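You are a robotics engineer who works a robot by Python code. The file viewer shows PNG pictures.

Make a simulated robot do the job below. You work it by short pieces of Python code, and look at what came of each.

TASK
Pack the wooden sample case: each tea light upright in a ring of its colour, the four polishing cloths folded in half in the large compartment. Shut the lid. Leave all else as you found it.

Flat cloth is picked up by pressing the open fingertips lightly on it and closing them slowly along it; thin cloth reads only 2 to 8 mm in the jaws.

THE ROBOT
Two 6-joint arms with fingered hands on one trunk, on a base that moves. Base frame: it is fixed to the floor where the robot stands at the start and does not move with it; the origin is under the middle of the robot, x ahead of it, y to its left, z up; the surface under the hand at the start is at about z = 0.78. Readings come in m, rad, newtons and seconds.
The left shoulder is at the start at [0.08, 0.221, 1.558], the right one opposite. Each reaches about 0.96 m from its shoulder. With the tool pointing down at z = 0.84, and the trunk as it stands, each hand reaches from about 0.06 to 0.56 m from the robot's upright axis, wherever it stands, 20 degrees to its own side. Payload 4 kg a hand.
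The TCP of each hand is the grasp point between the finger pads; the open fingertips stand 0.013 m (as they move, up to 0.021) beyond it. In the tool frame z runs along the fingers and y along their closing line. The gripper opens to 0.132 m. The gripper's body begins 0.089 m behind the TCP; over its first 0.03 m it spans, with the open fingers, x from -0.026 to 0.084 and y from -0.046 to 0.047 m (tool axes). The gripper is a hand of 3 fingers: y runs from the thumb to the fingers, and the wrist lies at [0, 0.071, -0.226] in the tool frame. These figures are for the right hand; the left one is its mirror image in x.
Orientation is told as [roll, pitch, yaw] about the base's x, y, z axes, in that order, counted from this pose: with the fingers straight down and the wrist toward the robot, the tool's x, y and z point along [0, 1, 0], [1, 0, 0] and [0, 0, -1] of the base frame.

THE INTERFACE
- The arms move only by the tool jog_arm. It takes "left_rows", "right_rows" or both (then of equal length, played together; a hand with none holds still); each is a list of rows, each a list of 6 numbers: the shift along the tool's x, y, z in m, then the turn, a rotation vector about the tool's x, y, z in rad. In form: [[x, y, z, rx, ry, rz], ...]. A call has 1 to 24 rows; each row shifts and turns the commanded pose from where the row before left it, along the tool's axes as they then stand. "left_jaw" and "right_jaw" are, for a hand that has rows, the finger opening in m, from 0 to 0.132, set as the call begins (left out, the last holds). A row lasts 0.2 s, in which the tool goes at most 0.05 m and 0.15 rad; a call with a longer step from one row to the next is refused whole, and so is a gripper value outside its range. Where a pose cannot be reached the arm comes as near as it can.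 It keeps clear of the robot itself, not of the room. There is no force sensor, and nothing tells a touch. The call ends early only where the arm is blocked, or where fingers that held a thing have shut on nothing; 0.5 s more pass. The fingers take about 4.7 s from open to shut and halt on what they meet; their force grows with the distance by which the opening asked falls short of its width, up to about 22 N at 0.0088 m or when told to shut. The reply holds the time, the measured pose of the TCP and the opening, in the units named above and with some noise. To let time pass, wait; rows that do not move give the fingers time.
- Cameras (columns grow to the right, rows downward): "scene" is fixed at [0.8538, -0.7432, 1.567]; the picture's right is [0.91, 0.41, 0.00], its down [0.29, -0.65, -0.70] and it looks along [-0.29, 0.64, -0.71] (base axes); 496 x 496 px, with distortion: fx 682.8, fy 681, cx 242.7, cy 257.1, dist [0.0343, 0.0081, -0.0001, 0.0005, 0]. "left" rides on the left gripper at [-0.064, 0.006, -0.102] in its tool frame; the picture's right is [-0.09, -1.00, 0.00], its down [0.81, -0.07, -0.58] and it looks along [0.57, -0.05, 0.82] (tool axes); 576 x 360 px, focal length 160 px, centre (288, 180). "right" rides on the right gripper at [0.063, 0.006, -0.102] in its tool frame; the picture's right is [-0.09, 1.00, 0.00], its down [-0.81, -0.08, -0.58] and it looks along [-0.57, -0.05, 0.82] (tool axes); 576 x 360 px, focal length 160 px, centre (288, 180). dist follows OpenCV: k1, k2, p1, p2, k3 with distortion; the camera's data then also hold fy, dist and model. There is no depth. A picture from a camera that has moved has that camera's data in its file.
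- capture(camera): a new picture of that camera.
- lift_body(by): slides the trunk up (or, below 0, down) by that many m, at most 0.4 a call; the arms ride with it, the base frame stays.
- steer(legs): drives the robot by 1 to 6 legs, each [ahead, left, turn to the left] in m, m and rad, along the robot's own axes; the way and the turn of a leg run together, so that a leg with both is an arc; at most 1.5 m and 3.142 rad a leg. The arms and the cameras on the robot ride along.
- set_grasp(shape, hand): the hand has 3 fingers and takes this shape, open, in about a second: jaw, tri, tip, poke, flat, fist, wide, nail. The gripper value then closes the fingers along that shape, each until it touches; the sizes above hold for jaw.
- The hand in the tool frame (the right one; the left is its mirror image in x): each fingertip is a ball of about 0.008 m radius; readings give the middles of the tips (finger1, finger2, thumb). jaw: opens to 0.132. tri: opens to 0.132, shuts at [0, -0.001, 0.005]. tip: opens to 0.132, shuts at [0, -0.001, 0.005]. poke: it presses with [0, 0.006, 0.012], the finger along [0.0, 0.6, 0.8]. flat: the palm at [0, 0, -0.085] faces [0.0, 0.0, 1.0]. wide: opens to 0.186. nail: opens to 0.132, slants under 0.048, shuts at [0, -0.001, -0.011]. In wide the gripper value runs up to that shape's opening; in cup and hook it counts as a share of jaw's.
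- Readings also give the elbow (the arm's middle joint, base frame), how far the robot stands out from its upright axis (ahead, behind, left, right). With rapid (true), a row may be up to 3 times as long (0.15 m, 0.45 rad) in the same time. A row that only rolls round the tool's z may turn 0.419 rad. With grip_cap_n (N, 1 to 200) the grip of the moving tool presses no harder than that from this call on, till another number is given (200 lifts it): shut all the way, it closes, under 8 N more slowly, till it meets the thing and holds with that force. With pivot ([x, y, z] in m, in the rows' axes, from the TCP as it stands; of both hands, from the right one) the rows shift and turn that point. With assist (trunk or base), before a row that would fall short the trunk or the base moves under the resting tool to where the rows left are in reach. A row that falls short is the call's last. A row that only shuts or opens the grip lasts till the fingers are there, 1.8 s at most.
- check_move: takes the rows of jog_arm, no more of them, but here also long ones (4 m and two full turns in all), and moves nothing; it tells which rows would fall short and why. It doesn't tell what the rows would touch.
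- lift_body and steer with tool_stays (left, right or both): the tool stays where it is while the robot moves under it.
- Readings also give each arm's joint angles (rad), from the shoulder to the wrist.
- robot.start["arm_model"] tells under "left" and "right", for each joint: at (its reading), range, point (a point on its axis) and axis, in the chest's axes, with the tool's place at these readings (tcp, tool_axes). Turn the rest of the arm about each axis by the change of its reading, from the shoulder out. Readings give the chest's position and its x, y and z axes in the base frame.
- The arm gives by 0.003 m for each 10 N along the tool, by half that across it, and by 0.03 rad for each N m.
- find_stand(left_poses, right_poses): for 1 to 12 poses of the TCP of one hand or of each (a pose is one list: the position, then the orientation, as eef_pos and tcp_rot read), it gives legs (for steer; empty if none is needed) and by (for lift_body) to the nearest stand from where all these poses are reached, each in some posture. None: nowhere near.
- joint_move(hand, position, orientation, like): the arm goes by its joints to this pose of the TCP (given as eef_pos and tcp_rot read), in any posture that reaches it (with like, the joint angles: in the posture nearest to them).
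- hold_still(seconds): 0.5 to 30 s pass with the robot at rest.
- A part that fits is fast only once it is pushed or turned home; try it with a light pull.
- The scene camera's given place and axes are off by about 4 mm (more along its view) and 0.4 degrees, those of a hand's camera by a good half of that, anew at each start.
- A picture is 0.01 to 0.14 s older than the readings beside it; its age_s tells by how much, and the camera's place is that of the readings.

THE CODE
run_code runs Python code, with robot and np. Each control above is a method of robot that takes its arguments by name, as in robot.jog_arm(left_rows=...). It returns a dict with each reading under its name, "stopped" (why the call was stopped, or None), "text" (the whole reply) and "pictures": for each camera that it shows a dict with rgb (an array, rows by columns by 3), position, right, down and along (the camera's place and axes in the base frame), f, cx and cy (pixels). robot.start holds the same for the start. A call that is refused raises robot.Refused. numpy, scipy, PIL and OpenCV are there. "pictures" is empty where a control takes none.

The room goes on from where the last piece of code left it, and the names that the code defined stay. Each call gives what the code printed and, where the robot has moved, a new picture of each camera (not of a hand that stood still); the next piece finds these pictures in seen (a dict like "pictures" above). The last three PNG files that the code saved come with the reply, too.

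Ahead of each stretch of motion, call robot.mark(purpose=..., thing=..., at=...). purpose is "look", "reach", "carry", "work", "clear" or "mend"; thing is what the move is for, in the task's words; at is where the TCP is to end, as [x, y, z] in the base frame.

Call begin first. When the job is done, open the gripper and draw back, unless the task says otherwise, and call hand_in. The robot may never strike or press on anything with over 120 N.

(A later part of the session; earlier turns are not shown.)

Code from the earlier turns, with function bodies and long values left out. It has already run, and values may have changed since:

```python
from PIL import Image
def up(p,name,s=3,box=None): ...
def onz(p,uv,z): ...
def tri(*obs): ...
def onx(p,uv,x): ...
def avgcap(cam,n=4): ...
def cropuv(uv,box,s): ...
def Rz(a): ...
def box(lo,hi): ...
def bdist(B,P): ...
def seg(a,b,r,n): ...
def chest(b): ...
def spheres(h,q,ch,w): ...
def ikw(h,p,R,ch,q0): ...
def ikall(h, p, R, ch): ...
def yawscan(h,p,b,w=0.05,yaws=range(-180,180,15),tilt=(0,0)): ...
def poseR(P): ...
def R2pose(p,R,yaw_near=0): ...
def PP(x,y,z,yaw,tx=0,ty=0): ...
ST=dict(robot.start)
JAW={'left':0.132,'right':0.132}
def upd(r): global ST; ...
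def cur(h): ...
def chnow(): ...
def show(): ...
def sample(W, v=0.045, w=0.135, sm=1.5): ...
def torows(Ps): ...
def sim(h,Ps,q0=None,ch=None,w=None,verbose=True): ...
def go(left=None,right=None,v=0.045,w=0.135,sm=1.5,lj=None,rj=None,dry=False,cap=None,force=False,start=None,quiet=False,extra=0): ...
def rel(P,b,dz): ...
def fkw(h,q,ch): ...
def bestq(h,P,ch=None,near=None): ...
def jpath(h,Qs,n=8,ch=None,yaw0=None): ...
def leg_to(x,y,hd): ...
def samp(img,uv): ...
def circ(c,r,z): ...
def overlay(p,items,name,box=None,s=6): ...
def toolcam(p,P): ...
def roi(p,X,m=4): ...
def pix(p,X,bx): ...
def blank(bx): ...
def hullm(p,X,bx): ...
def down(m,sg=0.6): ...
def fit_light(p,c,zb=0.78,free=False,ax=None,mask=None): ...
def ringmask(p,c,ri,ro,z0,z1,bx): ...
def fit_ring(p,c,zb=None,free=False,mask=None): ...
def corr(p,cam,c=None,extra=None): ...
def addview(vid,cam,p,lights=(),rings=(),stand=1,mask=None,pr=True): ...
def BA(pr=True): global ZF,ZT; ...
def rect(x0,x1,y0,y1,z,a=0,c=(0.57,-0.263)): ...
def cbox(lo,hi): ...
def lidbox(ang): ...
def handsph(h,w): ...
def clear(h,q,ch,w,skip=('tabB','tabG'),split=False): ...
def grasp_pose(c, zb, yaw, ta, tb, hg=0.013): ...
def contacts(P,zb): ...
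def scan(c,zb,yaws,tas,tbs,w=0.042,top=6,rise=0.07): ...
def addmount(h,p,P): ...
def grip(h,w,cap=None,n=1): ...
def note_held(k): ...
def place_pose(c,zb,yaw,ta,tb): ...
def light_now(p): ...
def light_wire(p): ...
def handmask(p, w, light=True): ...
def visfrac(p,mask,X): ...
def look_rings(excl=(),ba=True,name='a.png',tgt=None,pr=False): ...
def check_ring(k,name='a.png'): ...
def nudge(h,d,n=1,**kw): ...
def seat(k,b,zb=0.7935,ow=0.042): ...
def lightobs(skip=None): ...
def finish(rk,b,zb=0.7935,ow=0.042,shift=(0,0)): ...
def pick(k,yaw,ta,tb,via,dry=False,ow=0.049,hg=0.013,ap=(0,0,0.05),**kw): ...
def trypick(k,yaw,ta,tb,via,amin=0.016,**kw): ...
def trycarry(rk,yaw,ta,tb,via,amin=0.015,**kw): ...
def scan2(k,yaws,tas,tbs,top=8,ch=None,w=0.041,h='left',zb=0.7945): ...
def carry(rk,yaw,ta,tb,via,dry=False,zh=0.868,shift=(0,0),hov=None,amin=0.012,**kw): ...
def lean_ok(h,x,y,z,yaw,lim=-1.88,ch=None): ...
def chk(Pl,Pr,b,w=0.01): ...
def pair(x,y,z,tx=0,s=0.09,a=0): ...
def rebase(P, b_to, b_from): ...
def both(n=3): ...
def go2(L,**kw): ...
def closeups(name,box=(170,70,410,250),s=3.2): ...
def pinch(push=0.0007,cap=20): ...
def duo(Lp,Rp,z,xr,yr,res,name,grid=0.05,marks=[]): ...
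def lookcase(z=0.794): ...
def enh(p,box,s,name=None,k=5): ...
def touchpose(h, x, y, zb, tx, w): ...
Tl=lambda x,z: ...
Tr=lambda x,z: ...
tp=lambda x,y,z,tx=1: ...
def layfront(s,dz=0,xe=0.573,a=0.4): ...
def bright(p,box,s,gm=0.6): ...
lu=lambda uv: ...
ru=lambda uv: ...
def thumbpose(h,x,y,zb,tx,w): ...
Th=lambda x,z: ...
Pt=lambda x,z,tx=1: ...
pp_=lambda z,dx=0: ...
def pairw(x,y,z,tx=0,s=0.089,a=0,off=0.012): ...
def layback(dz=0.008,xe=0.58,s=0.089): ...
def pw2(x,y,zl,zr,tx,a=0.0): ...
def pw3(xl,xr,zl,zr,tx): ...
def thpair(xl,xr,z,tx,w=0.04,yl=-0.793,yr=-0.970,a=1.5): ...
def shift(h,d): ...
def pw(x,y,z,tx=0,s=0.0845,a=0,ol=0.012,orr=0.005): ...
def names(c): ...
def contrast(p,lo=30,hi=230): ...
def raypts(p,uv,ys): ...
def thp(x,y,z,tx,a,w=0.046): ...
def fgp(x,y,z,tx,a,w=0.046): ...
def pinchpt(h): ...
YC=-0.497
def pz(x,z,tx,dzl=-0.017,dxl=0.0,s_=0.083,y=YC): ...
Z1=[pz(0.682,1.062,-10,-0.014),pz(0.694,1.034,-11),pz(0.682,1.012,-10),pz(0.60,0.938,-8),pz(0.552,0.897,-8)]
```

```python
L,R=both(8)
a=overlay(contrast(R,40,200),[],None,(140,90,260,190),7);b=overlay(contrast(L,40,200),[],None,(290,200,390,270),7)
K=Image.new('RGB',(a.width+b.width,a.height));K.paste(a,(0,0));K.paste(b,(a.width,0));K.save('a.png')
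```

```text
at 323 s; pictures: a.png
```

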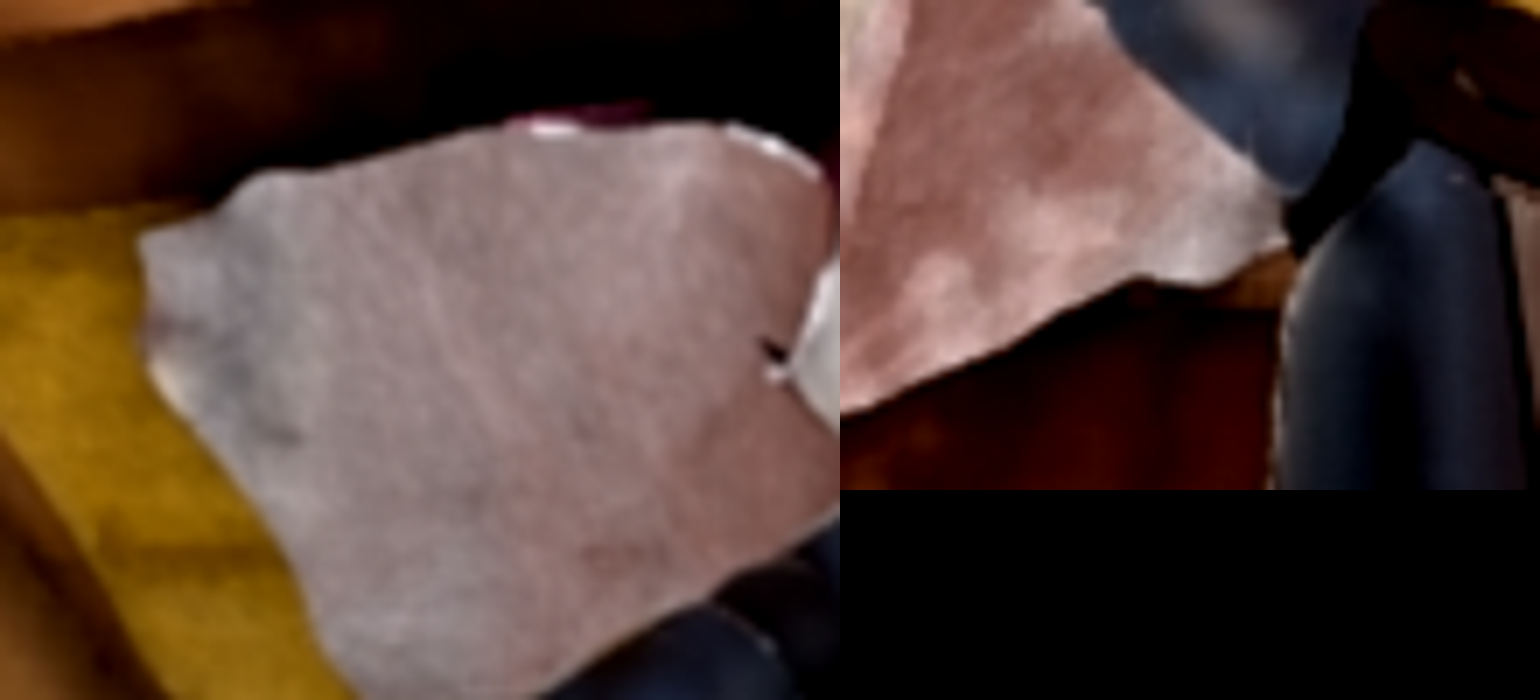

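```python
robot.mark(purpose="work",thing="white polishing cloth",at=[0.605,-0.494,0.833])
Z2=[pz(0.505,0.893,-10,-0.012,0.018,0.084,-0.496),pz(0.558,0.876,-20,-0.008,0.014,0.085,-0.495),pz(0.588,0.85,-28,-0.003,0.011,0.086,-0.4945),pz(0.598,0.835,-30,0.0,0.010,0.0865,-0.4945)]
r=go2(Z2,v=[0.014,0.014,0.011,0.008],w=0.05,sm=2);show()
print(ST['left_fingertips'],ST['right_fingertips'],pinchpt('left').round(3),pinchpt('right').round(3))
L,R,Sx=lookcase(0.806)
```

```text
sim left: rows 16 err 0.0002 margin (0.389, 3, 1) dq 0.06 arm (0.0785, 'lights', 53, 16) fingers (0.0384, 'cF', 17, 0) qend [-0.48 -0.24  0.    1.79 -0.98 -0.62 -2.02]
 sim right: rows 16 err 0.0001 margin (0.335, 3, 1) dq 0.06 arm (0.0544, 'cR', 53, 16) fingers (0.0415, 'cF', 0, 0) qend [-0.53 -0.23  0.    1.79 -0.98 -0.65 -2.02]
  off left [ 0.6 -0.9 -0.6  0.2  1.4  9.8]
  off right [ 0.6  0.7 -0.4  5.  -0.  -6. ]
t 326.8 stopped None base [0.0937, -0.5001, -0.001] chest [0.0904, -0.502, 1.4103]
  left [ 0.5976 -0.4098  0.8284] [-175.6  -29.9    0.4] w 0.0047 q [-0.48 -0.25  0.    1.79 -0.98 -0.61 -2.  ]
  right [ 0.5949 -0.58    0.8321] [176.7 -30.   -0.6] w 0.0 q [-0.53 -0.24  0.    1.79 -0.99 -0.64 -2.  ]
[[-0.0123, -0.0056, 0.0031], [0.0122, -0.0056, 0.0034], [0.0001, -0.0178, 0.0028]] [[0.0123, -0.0005, 0.0051], [-0.0126, 0.0016, 0.0049], [0.0, -0.0106, 0.004]] [ 0.609 -0.409  0.832] [ 0.601 -0.58   0.831]
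at 327 s; pictures: scene, right, left, a.png, b.png
```

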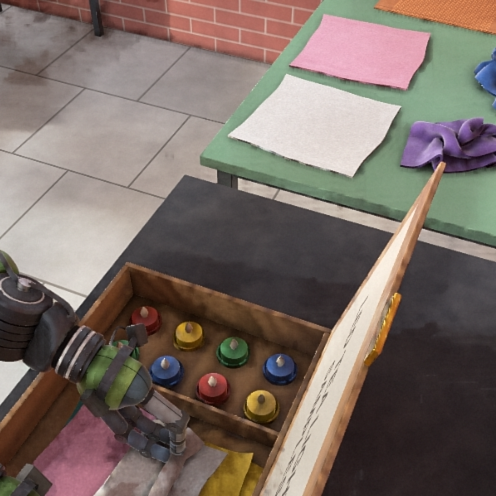

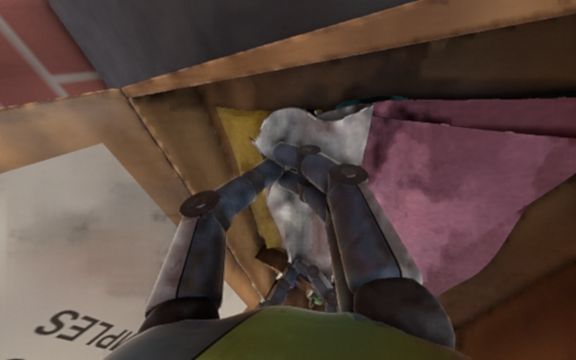

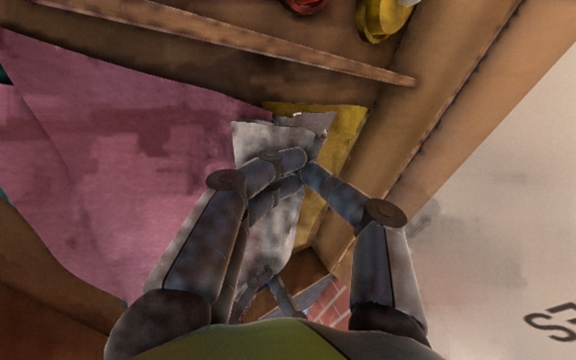

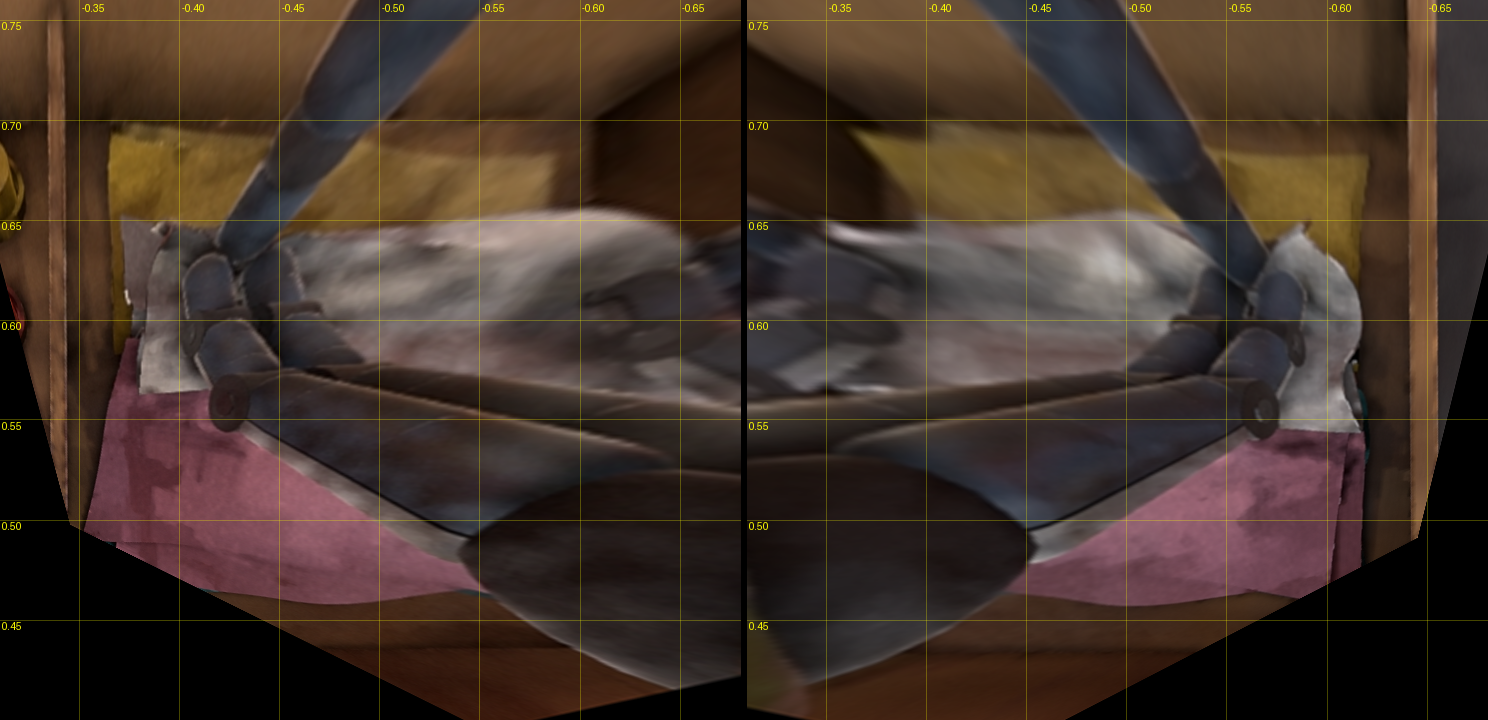

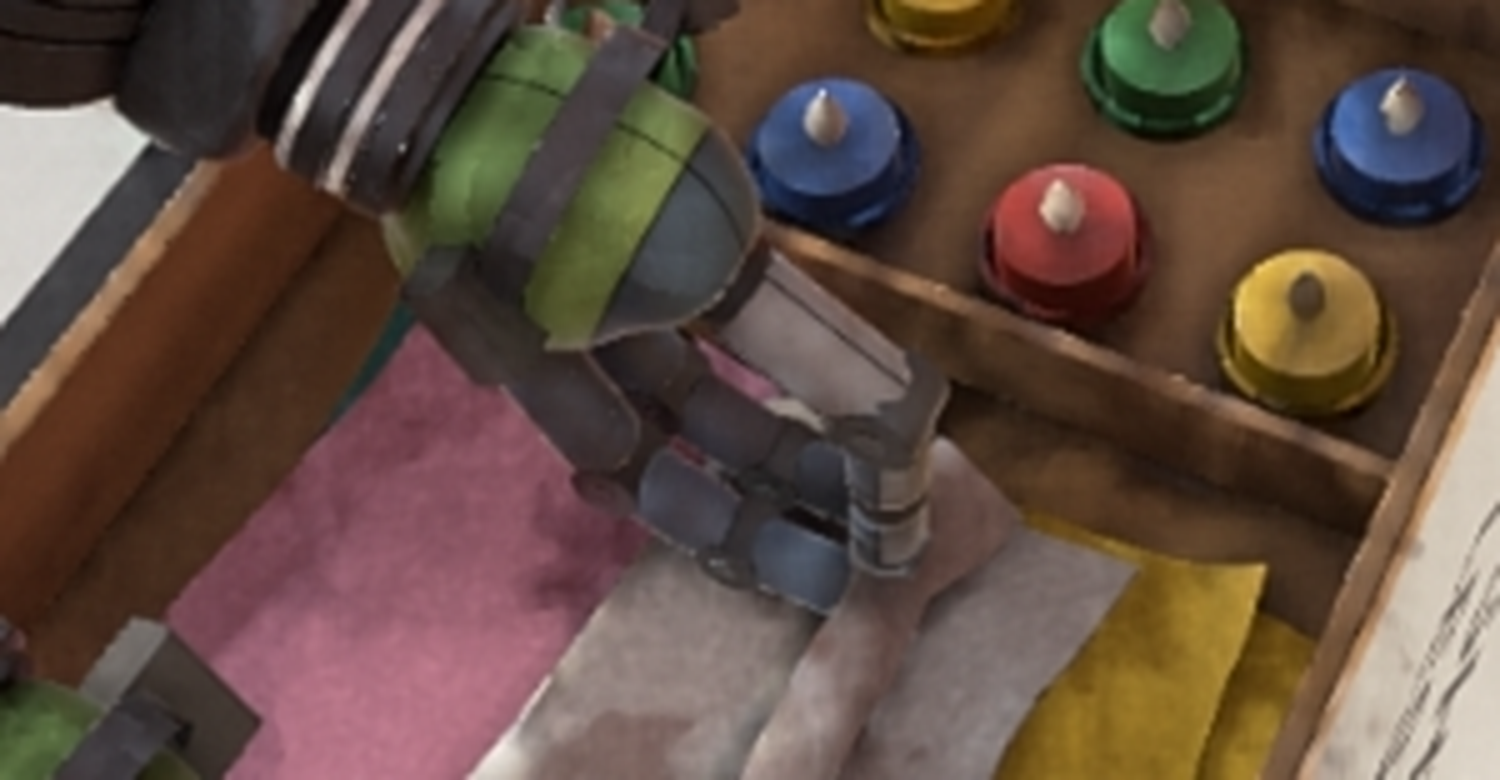

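```python
L,R=both(6);Sx=corr(avgcap('scene',4),'scene')
a=overlay(contrast(L,30,200),[],None,(220,95,350,205),6);b=overlay(contrast(R,30,200),[],None,(240,85,390,195),6)
K=Image.new('RGB',(a.width+b.width,a.height));K.paste(a,(0,0));K.paste(b,(a.width,0));K.save('a.png')
up(contrast(Sx,20,220),'b.png',9,(80,400,240,496))
for z in (0.81,0.82,0.83): print(z,'foldL',np.round(onz(L,(232,122),z),3),'foldR',np.round(onz(R,(372,105),z),3),'scene',np.round(onz(Sx,(128,450),z),3),np.round(onz(Sx,(94,495),z),3))
print('FL',tri((Sx,(205,443.6)),(L,(327,127))))
```

```text
0.81 foldL [ 0.563 -0.379  0.81 ] foldR [ 0.544 -0.618  0.81 ] scene [ 0.553 -0.426  0.81 ] [ 0.547 -0.491  0.81 ]
0.82 foldL [ 0.561 -0.376  0.82 ] foldR [ 0.543 -0.62   0.82 ] scene [ 0.557 -0.43   0.82 ] [ 0.551 -0.494  0.82 ]
0.83 foldL [ 0.558 -0.372  0.83 ] foldR [ 0.542 -0.622  0.83 ] scene [ 0.561 -0.434  0.83 ] [ 0.555 -0.498  0.83 ]
FL (array([ 0.6372, -0.3814,  0.8148]), [0.001, 0.001])
at 327 s; pictures: a.png, b.png
```

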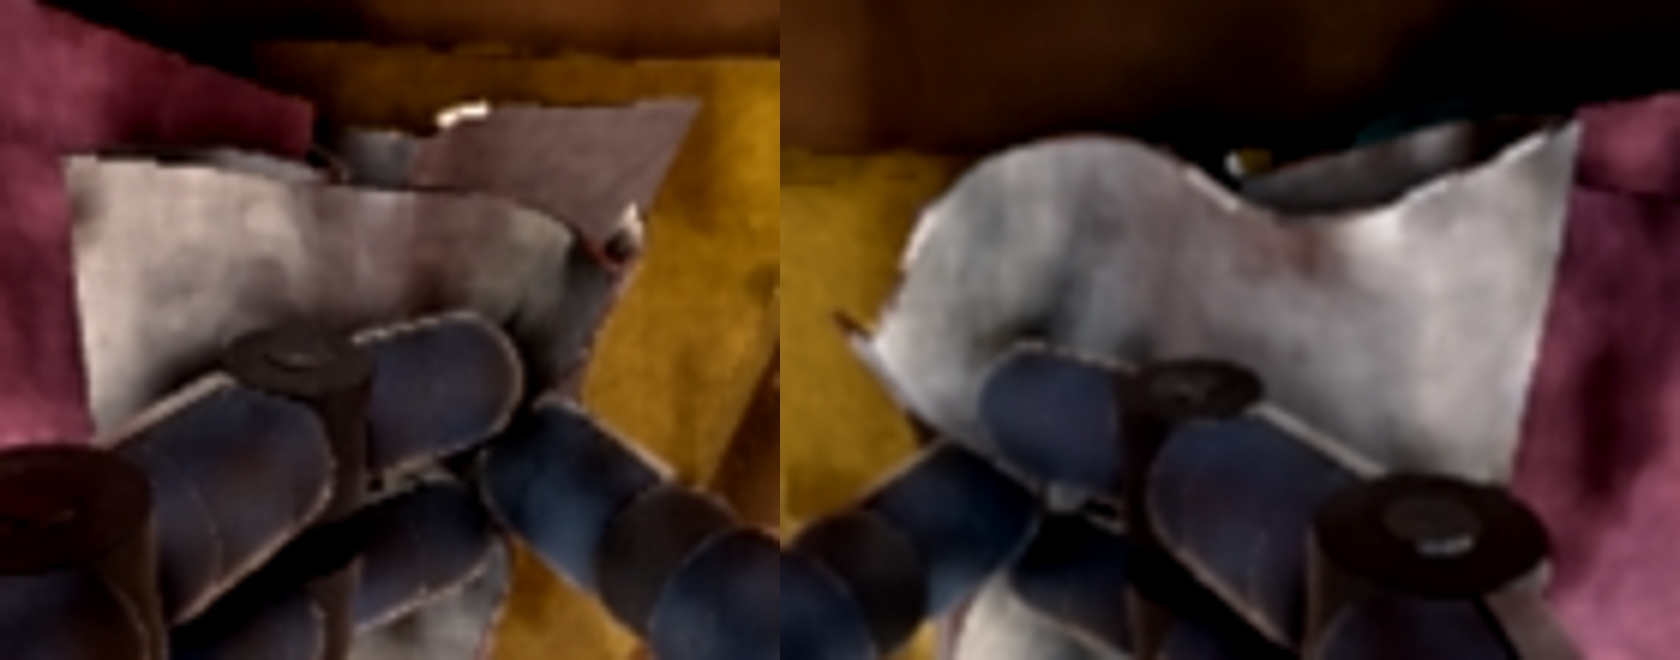

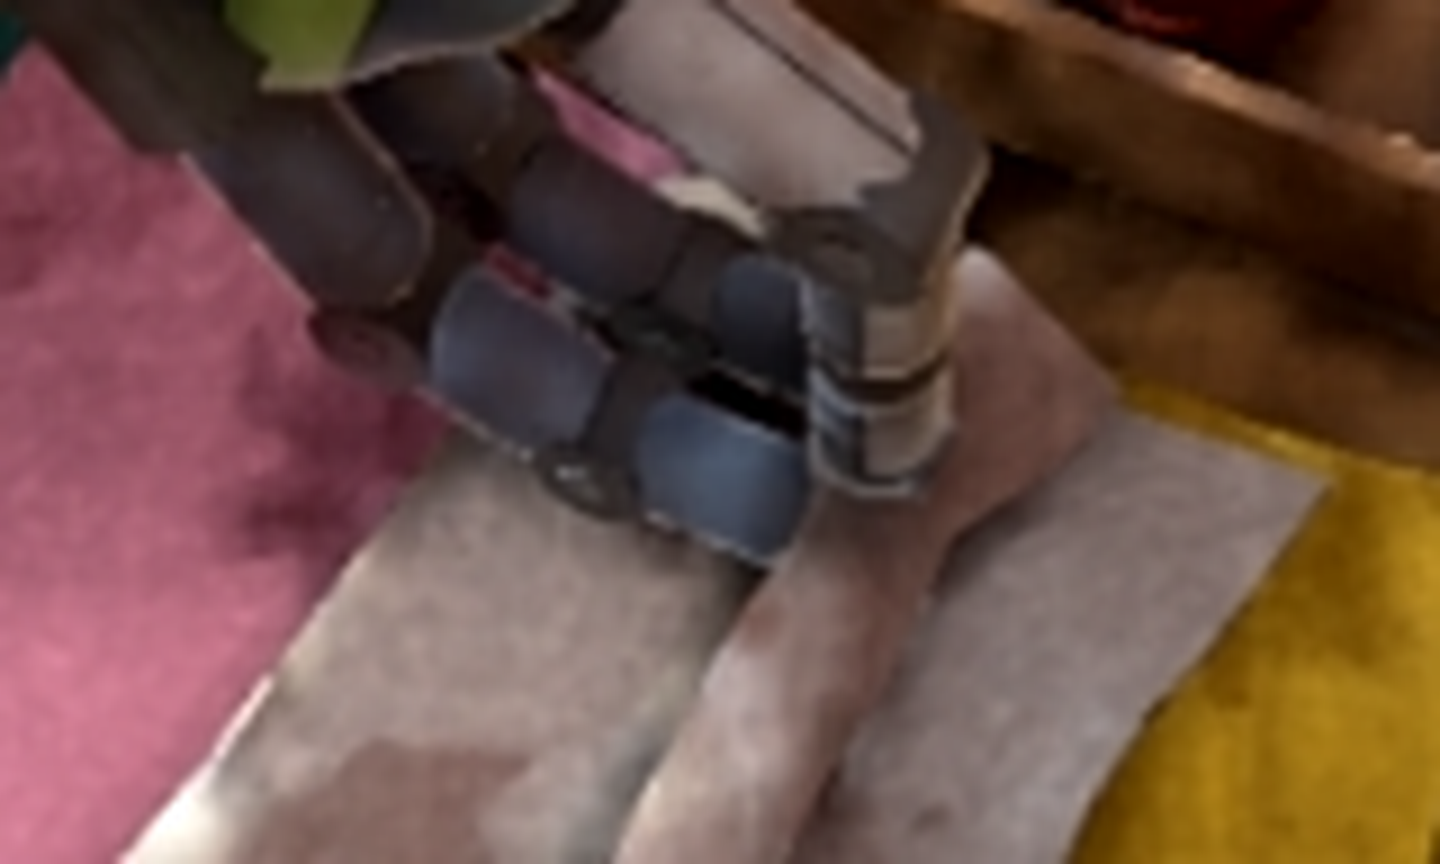

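```python
robot.mark(purpose="mend",thing="white polishing cloth",at=[0.55,-0.495,0.90])
Z3=[pz(0.607,0.875,-24,-0.005,0.005,0.085,-0.495),pz(0.635,0.96,-16,-0.012,0.0,0.084,-0.496),pz(0.672,1.04,-12,-0.015,-0.004,0.084,-0.496),pz(0.704,1.055,-12,-0.015,-0.006,0.084,-0.496)]
r=go2(Z3,v=[0.016,0.022,0.02,0.011],w=0.06,sm=2.5,extra=2);show()
print(ST['left_fingertips'],ST['right_fingertips'])
L,R=closeups('a.png',(200,40,380,220),4.2)
Sx=corr(avgcap('scene',2),'scene');up(Sx,'b.png',4,(80,260,330,496))
```

```text
sim left: rows 17 err 0.0002 margin (0.185, 6, 17) dq 0.11 arm (0.0773, 'lights', 53, 0) fingers (0.0488, 'div', 17, 0) qend [-0.32  0.26  0.    1.99 -0.31 -1.4  -2.82]
 sim right: rows 17 err 0.0002 margin (0.176, 6, 17) dq 0.12 arm (0.0538, 'cR', 53, 0) fingers (0.0437, 'cR', 13, 0) qend [-0.35  0.33  0.    1.94 -0.31 -1.42 -2.83]
  off left [ 0.8 -0.4 -0.7 -1.5  1.1 -2.4]
  off right [ 0.3  0.4 -0.5 -2.5  1.1  3.2]
t 331.2 stopped None base [0.0937, -0.5001, -0.001] chest [0.0916, -0.502, 1.4103]
  left [ 0.6865 -0.4133  1.0368] [-175.7  -11.9   -0.2] w 0.0047 q [-0.33  0.26  0.    2.   -0.32 -1.4  -2.82]
  right [ 0.7    -0.5793  1.0535] [176.3 -11.9   0.1] w 0.0 q [-0.35  0.32  0.    1.96 -0.32 -1.42 -2.82]
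[[-0.0123, -0.0056, 0.0031], [0.0122, -0.0056, 0.0034], [0.0001, -0.0178, 0.0028]] [[0.0123, -0.0005, 0.0051], [-0.0115, -0.0002, 0.0056], [0.0, -0.0106, 0.004]]
at 333 s; pictures: scene, right, left, a.png, b.png
```

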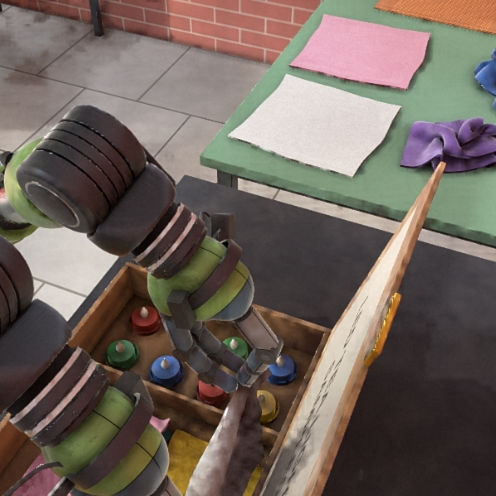

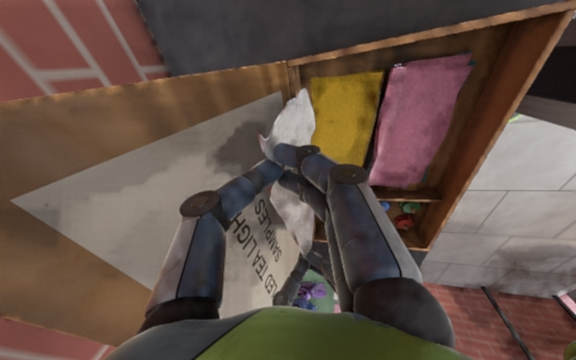

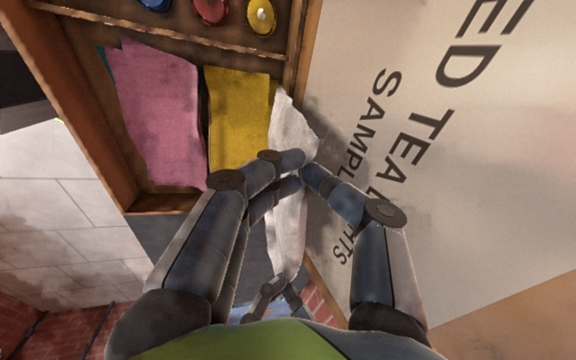

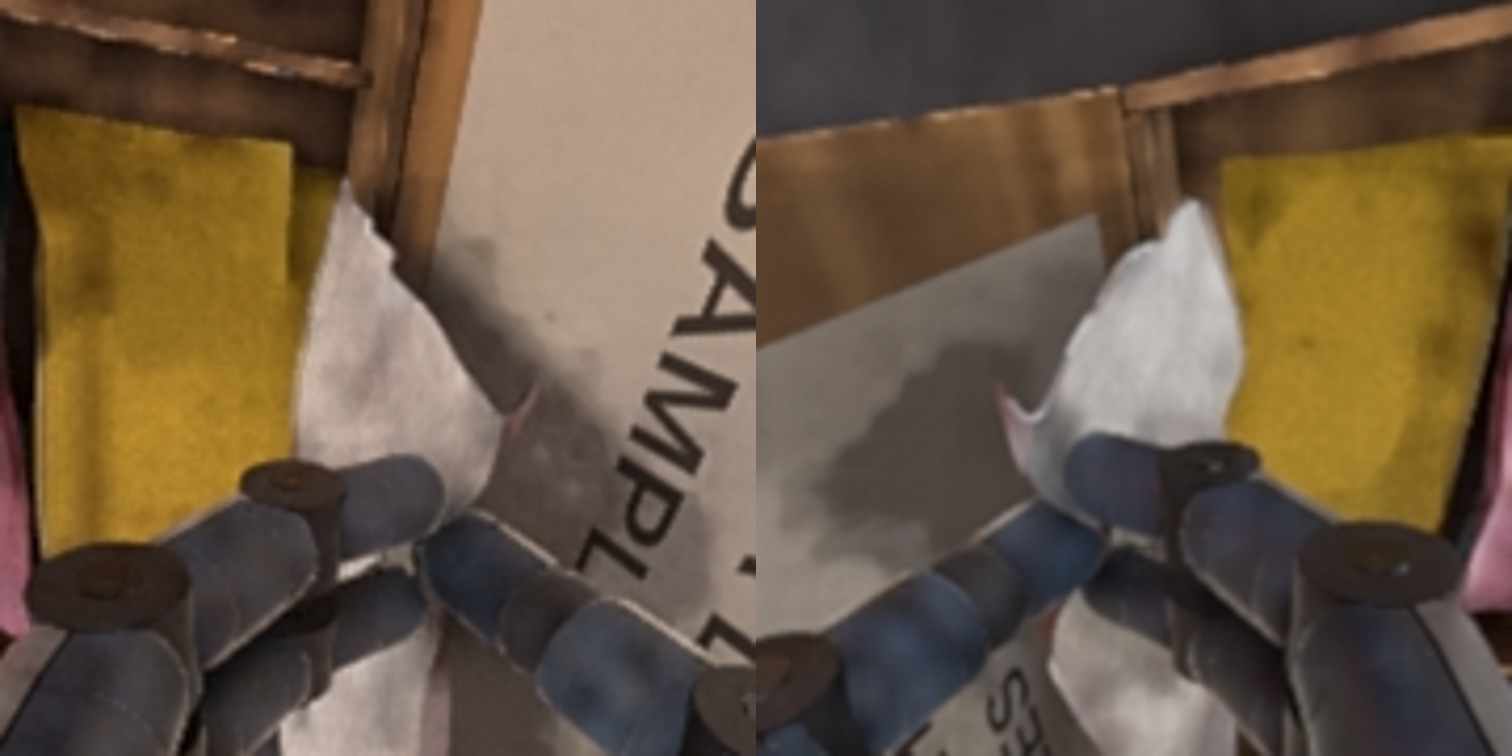

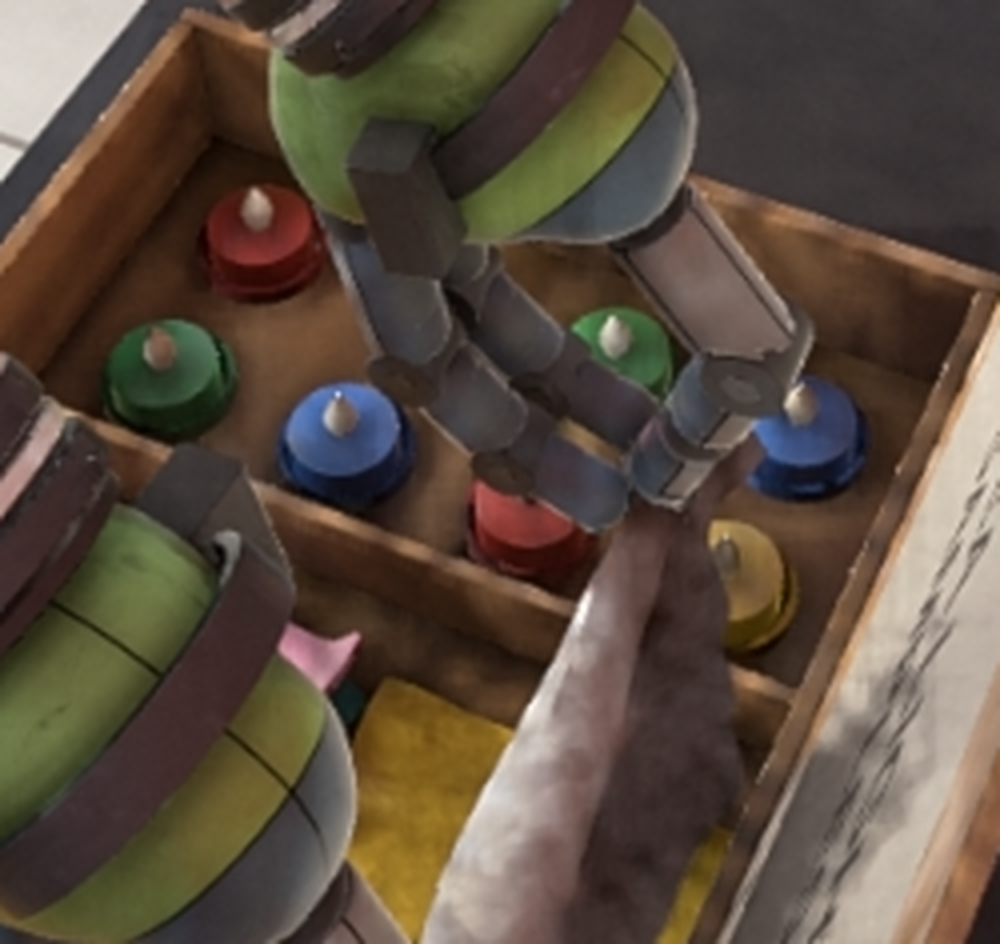

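```python
print('NL',tri((Sx,(265.5,457)),(L,(282,83))),'NR',np.round(onz(R,(304,88),0.835),3))
Z4=[pz(0.703,1.034,-12,-0.015,-0.006,0.084,-0.4945),pz(0.694,1.012,-11,-0.015,-0.006,0.084,-0.4945),pz(0.612,0.94,-10,-0.015,-0.003,0.084,-0.4945),pz(0.553,0.903,-10,-0.015,0.0,0.084,-0.4945)]
r=go2(Z4,v=[0.011,0.013,0.016,0.015],w=0.06,sm=2.5);show()
print(ST['left_fingertips'],ST['right_fingertips'])
L,R,Sx=lookcase(0.802)
```

```text
NL (array([ 0.7138, -0.3732,  0.8251]), [0.0009, 0.0009]) NR [ 0.71  -0.607  0.835]
 sim left: rows 18 err 0.0002 margin (0.186, 6, 1) dq 0.04 arm (0.0907, 'lid', 48, 4) fingers (0.0593, 'lid', 45, 3) qend [-0.47 -0.22  0.    2.08 -0.46 -1.11 -2.54]
 sim right: rows 18 err 0.0002 margin (0.18, 6, 1) dq 0.04 arm (0.0826, 'lid', 48, 4) fingers (0.0513, 'lid', 45, 3) qend [-0.51 -0.16  0.    2.08 -0.45 -1.16 -2.56]
  off left [-0.4  0.   0.4  5.7 -5.8 -1.8]
  off right [-0.2 -0.1  0.4 -2.5 -6.  -0.8]
t 337.7 stopped None base [0.0937, -0.5001, -0.001] chest [0.0906, -0.502, 1.4103]
  left [ 0.5402 -0.4114  0.8863] [-175.3  -10.3   -0.2] w 0.0047 q [-0.48 -0.22  0.    2.08 -0.47 -1.1  -2.52]
  right [ 0.5485 -0.5783  0.9025] [176.3 -10.3  -0.1] w 0.0 q [-0.51 -0.17  0.    2.08 -0.46 -1.16 -2.55]
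[[-0.0123, -0.0056, 0.0031], [0.0122, -0.0056, 0.0034], [0.0001, -0.0178, 0.0028]] [[0.0123, -0.0005, 0.0051], [-0.0115, -0.0002, 0.0056], [0.0, -0.0106, 0.004]]
at 338 s; pictures: scene, right, left, a.png, b.png
```

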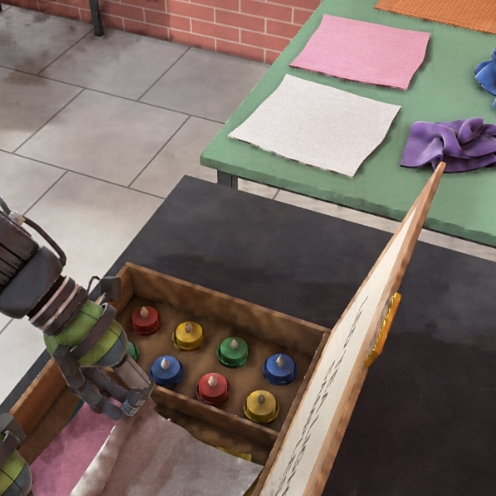

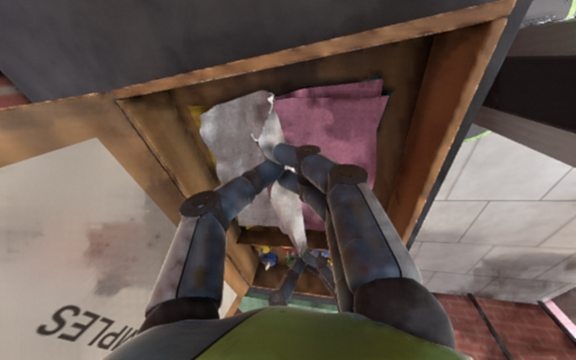

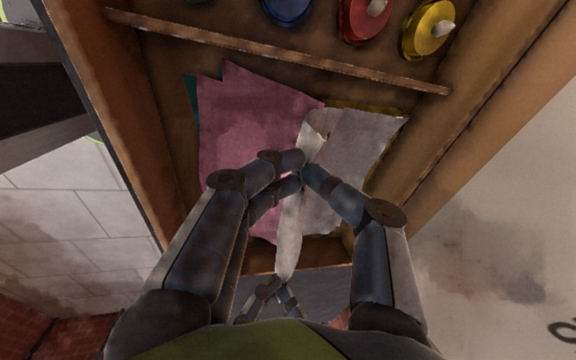

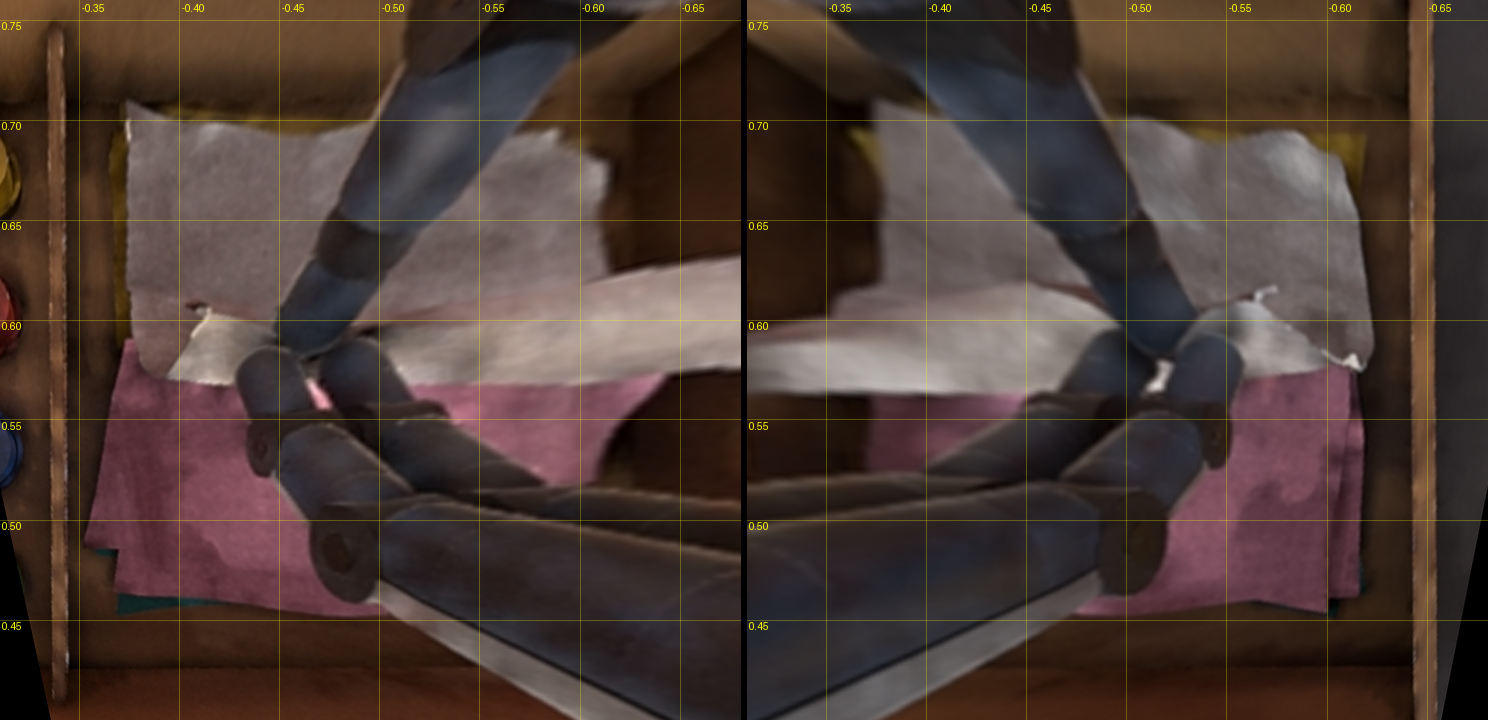

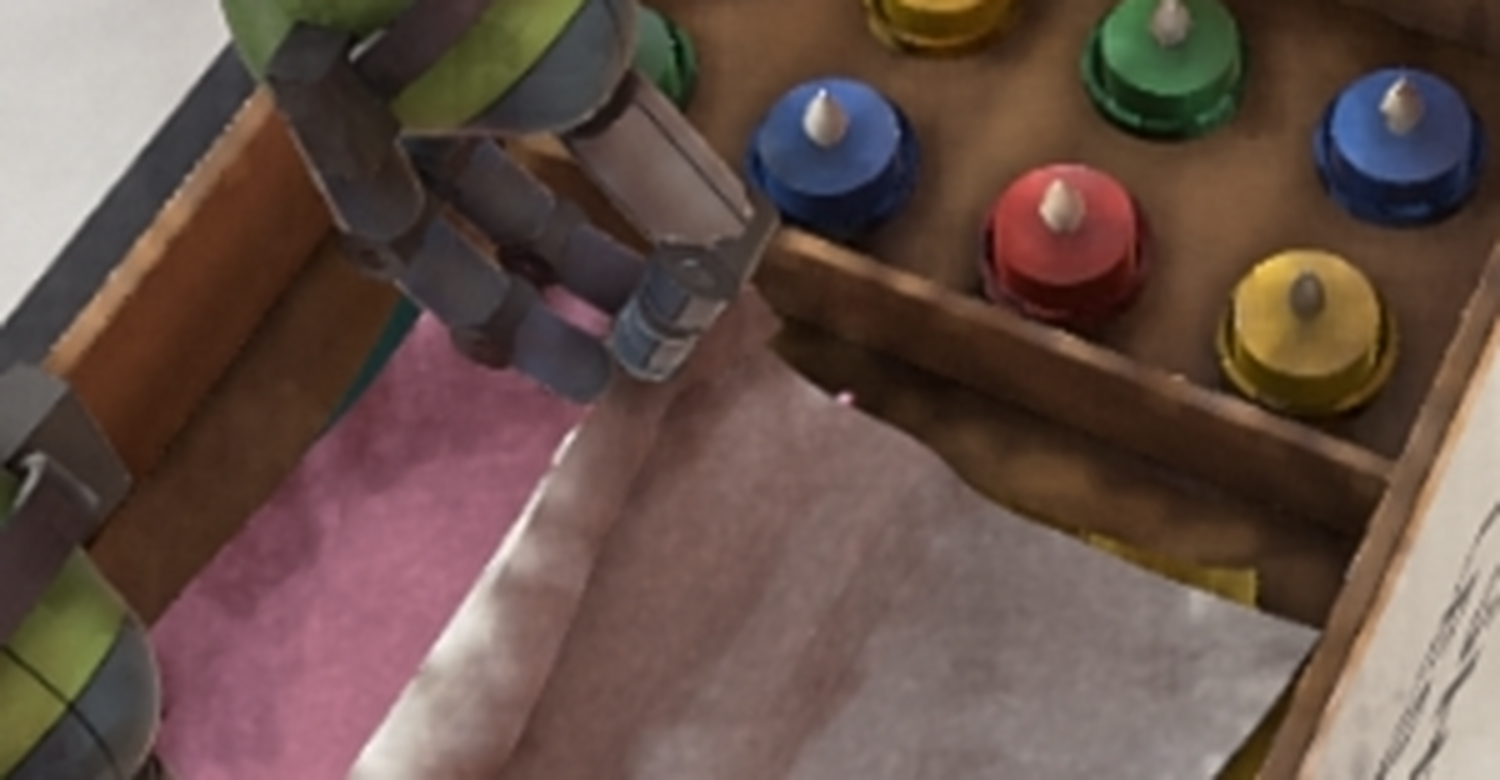

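```python
robot.mark(purpose="work",thing="white polishing cloth",at=[0.66,-0.494,0.828])
Z5=[pz(0.583,0.887,-15,-0.011,0.004,0.0845,-0.4945),pz(0.622,0.868,-23,-0.007,0.007,0.0855,-0.494),pz(0.648,0.846,-29,-0.003,0.009,0.086,-0.4935),pz(0.659,0.831,-30,0.0,0.009,0.0868,-0.4935)]
r=go2(Z5,v=[0.014,0.014,0.011,0.008],w=0.05,sm=2);show()
print(ST['left_fingertips'],ST['right_fingertips'],pinchpt('left').round(3),pinchpt('right').round(3))
L,R,Sx=lookcase(0.806)
```

```text
sim left: rows 14 err 0.0001 margin (0.473, 6, 1) dq 0.06 arm (0.0743, 'lights', 53, 14) fingers (0.0434, 'cB', 32, 14) qend [-0.39 -0.1   0.    1.65 -0.91 -0.55 -2.11]
 sim right: rows 14 err 0.0002 margin (0.453, 6, 1) dq 0.06 arm (0.0504, 'cR', 53, 14) fingers (0.0435, 'cR', 13, 14) qend [-0.44 -0.09  0.    1.64 -0.92 -0.58 -2.1 ]
  off left [-0.3 -0.4 -0.2  0.3  7.2  0.3]
  off right [-0.8 -0.1 -0.5  0.8  6.9 -4.4]
t 341.0 stopped None base [0.0937, -0.5001, -0.001] chest [0.0907, -0.5021, 1.4103]
  left [ 0.6567 -0.408   0.8248] [-175.6  -29.6   -0.2] w 0.0047 q [-0.4  -0.1   0.    1.65 -0.9  -0.55 -2.11]
  right [ 0.6545 -0.5801  0.828 ] [176.4 -29.6  -0.5] w 0.0 q [-0.44 -0.09  0.    1.65 -0.91 -0.58 -2.1 ]
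[[-0.0123, -0.0056, 0.0031], [0.0122, -0.0056, 0.0034], [0.0001, -0.0178, 0.0028]] [[0.0123, -0.0005, 0.0051], [-0.0114, 0.0009, 0.0048], [0.0, -0.0106, 0.004]] [ 0.668 -0.407  0.828] [ 0.661 -0.581  0.827]
at 341 s; pictures: scene, right, left, a.png, b.png
```

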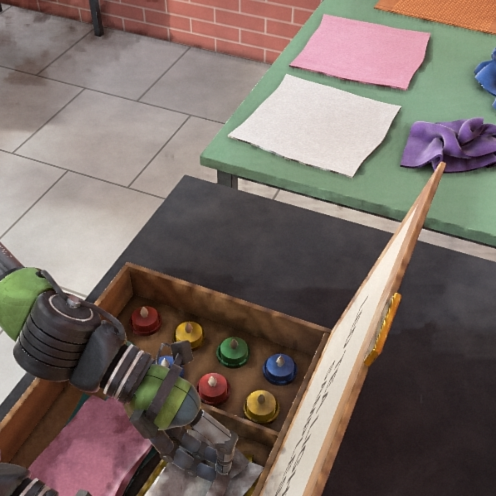

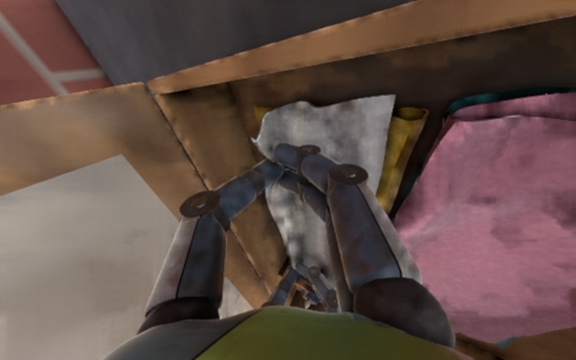

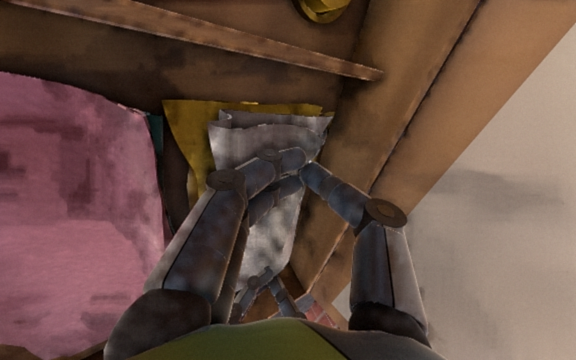

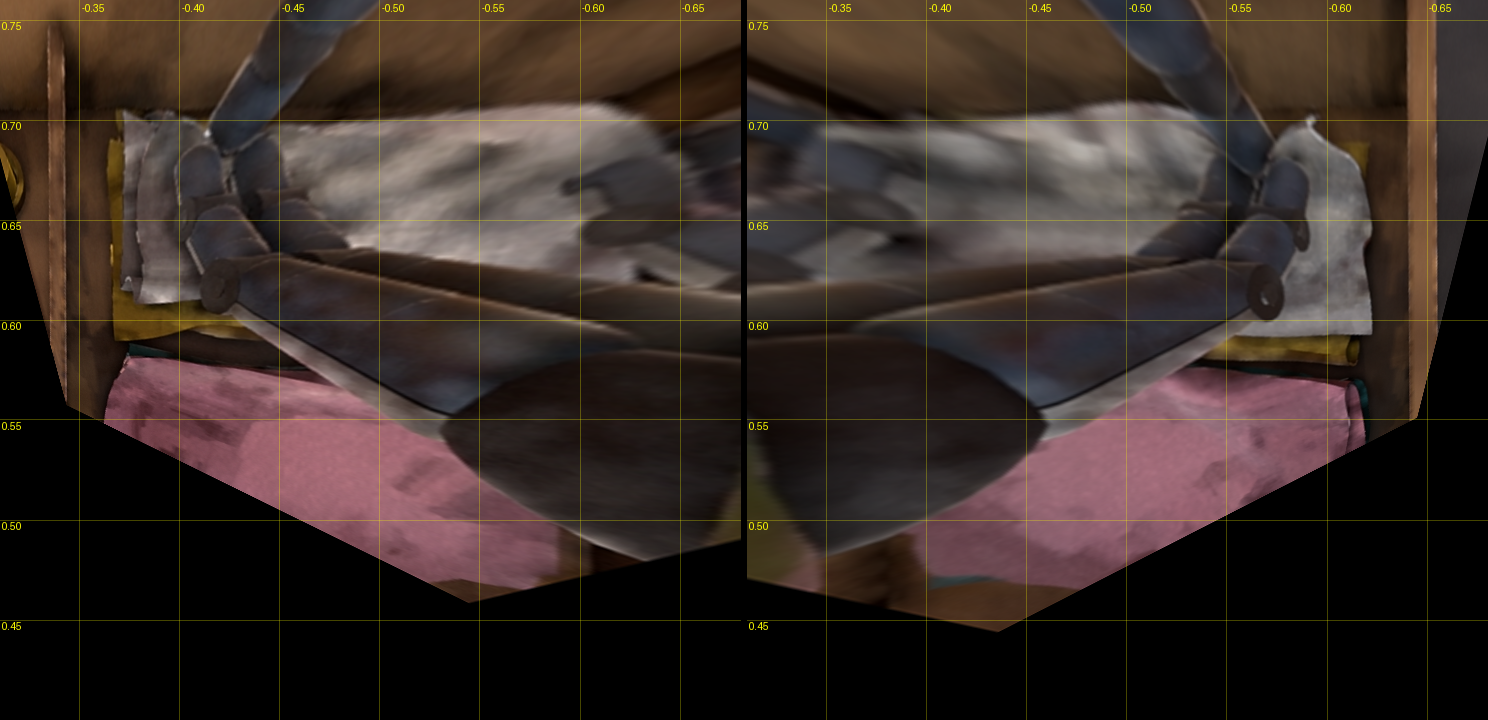

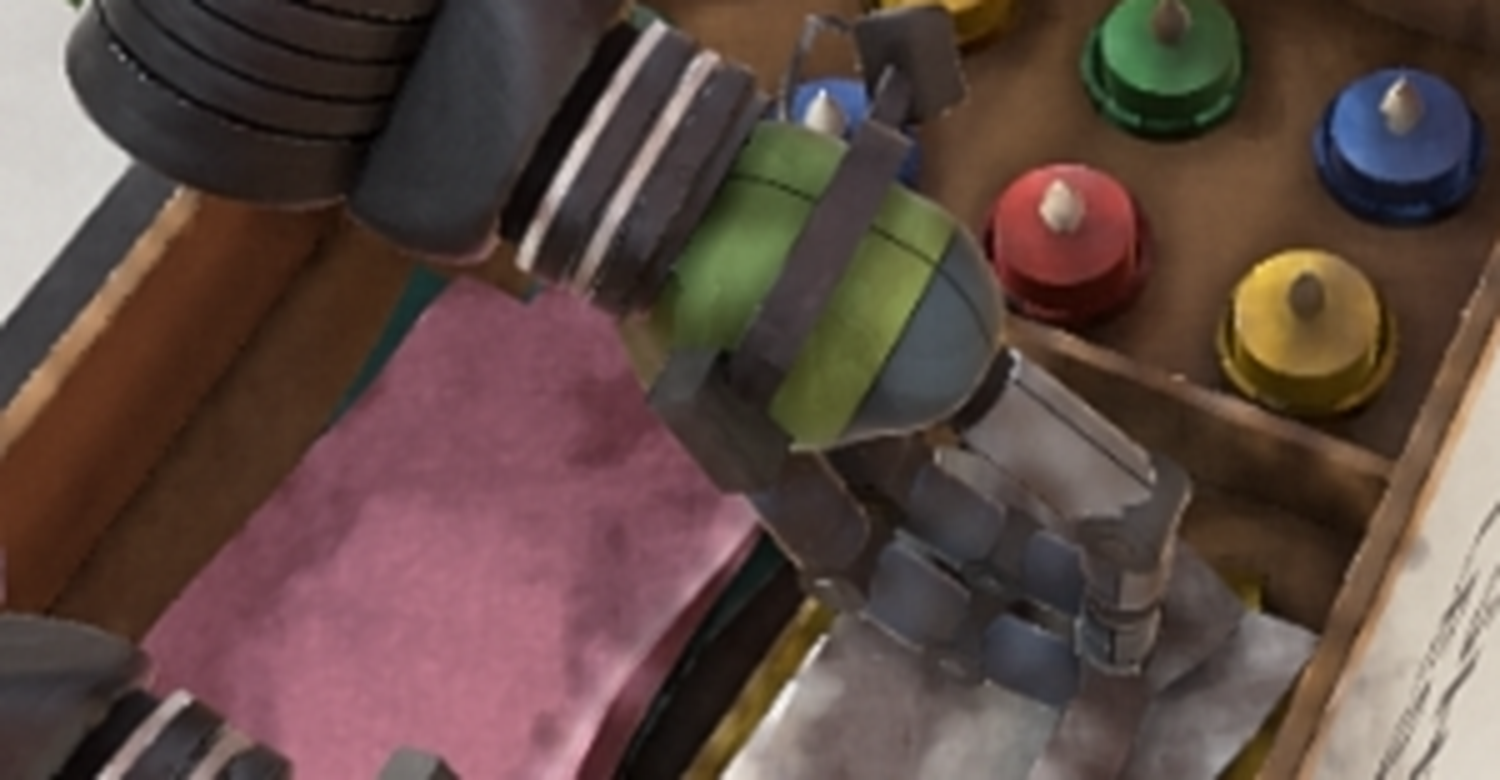

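```python
robot.mark(purpose="clear",thing="white polishing cloth",at=[0.62,-0.494,0.93])
lr=[[0,-0.005,-0.0005,0,0,0]]*3+[[0.]*6];rr=[[0,-0.0035,-0.0005,0,0,0]]*3+[[0.]*6]
r=upd(robot.jog_arm(left_rows=lr,right_rows=rr,left_jaw=0.018,right_jaw=0.018));JAW.update(left=0.018,right=0.018);show()
r=go2([pair(0.662,-0.4935,0.862,-28,0.087,0.4),pair(0.635,-0.4935,0.925,-14,0.087,0.4)],v=[0.012,0.022],w=0.07,sm=1.5);show()
L,R,Sx=lookcase(0.806)
```

```text
t 342.0 stopped None base [0.0937, -0.5001, -0.001] chest [0.0909, -0.502, 1.4103]
  left [ 0.6688 -0.4066  0.8323] [-175.6  -29.6   -0.2] w 0.0198 q [-0.38 -0.08  0.    1.65 -0.86 -0.56 -2.17]
  right [ 0.6631 -0.5805  0.8346] [176.4 -29.6  -0.3] w 0.0182 q [-0.43 -0.07  0.    1.65 -0.87 -0.58 -2.14]
 sim left: rows 8 err 0.0001 margin (0.328, 6, 8) dq 0.12 arm (0.0816, 'lights', 53, 0) fingers (0.0255, 'cB', 32, 0) qend [-0.36 -0.01  0.    1.96 -0.39 -1.09 -2.67]
 sim right: rows 8 err 0.0001 margin (0.352, 6, 8) dq 0.12 arm (0.0568, 'cR', 53, 0) fingers (0.0325, 'cB', 32, 0) qend [-0.41  0.02  0.    1.94 -0.41 -1.1  -2.65]
  off left [ 0.   0.   1.3 -4.2  0.8 -0.3]
  off right [-0.7  0.5  0.1  1.7 -3.9  5.1]
t 344.2 stopped None base [0.0937, -0.5001, -0.001] chest [0.091, -0.502, 1.4103]
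  left [ 0.6344 -0.4065  0.9263] [-175.8  -14.    -0.1] w 0.02 q [-0.36 -0.01  0.    1.97 -0.39 -1.09 -2.68]
  right [ 0.6349 -0.58    0.9251] [176.5 -14.2   0.2] w 0.0177 q [-0.41  0.01  0.    1.94 -0.42 -1.09 -2.64]
at 344 s; pictures: scene, right, left, a.png, b.png
```

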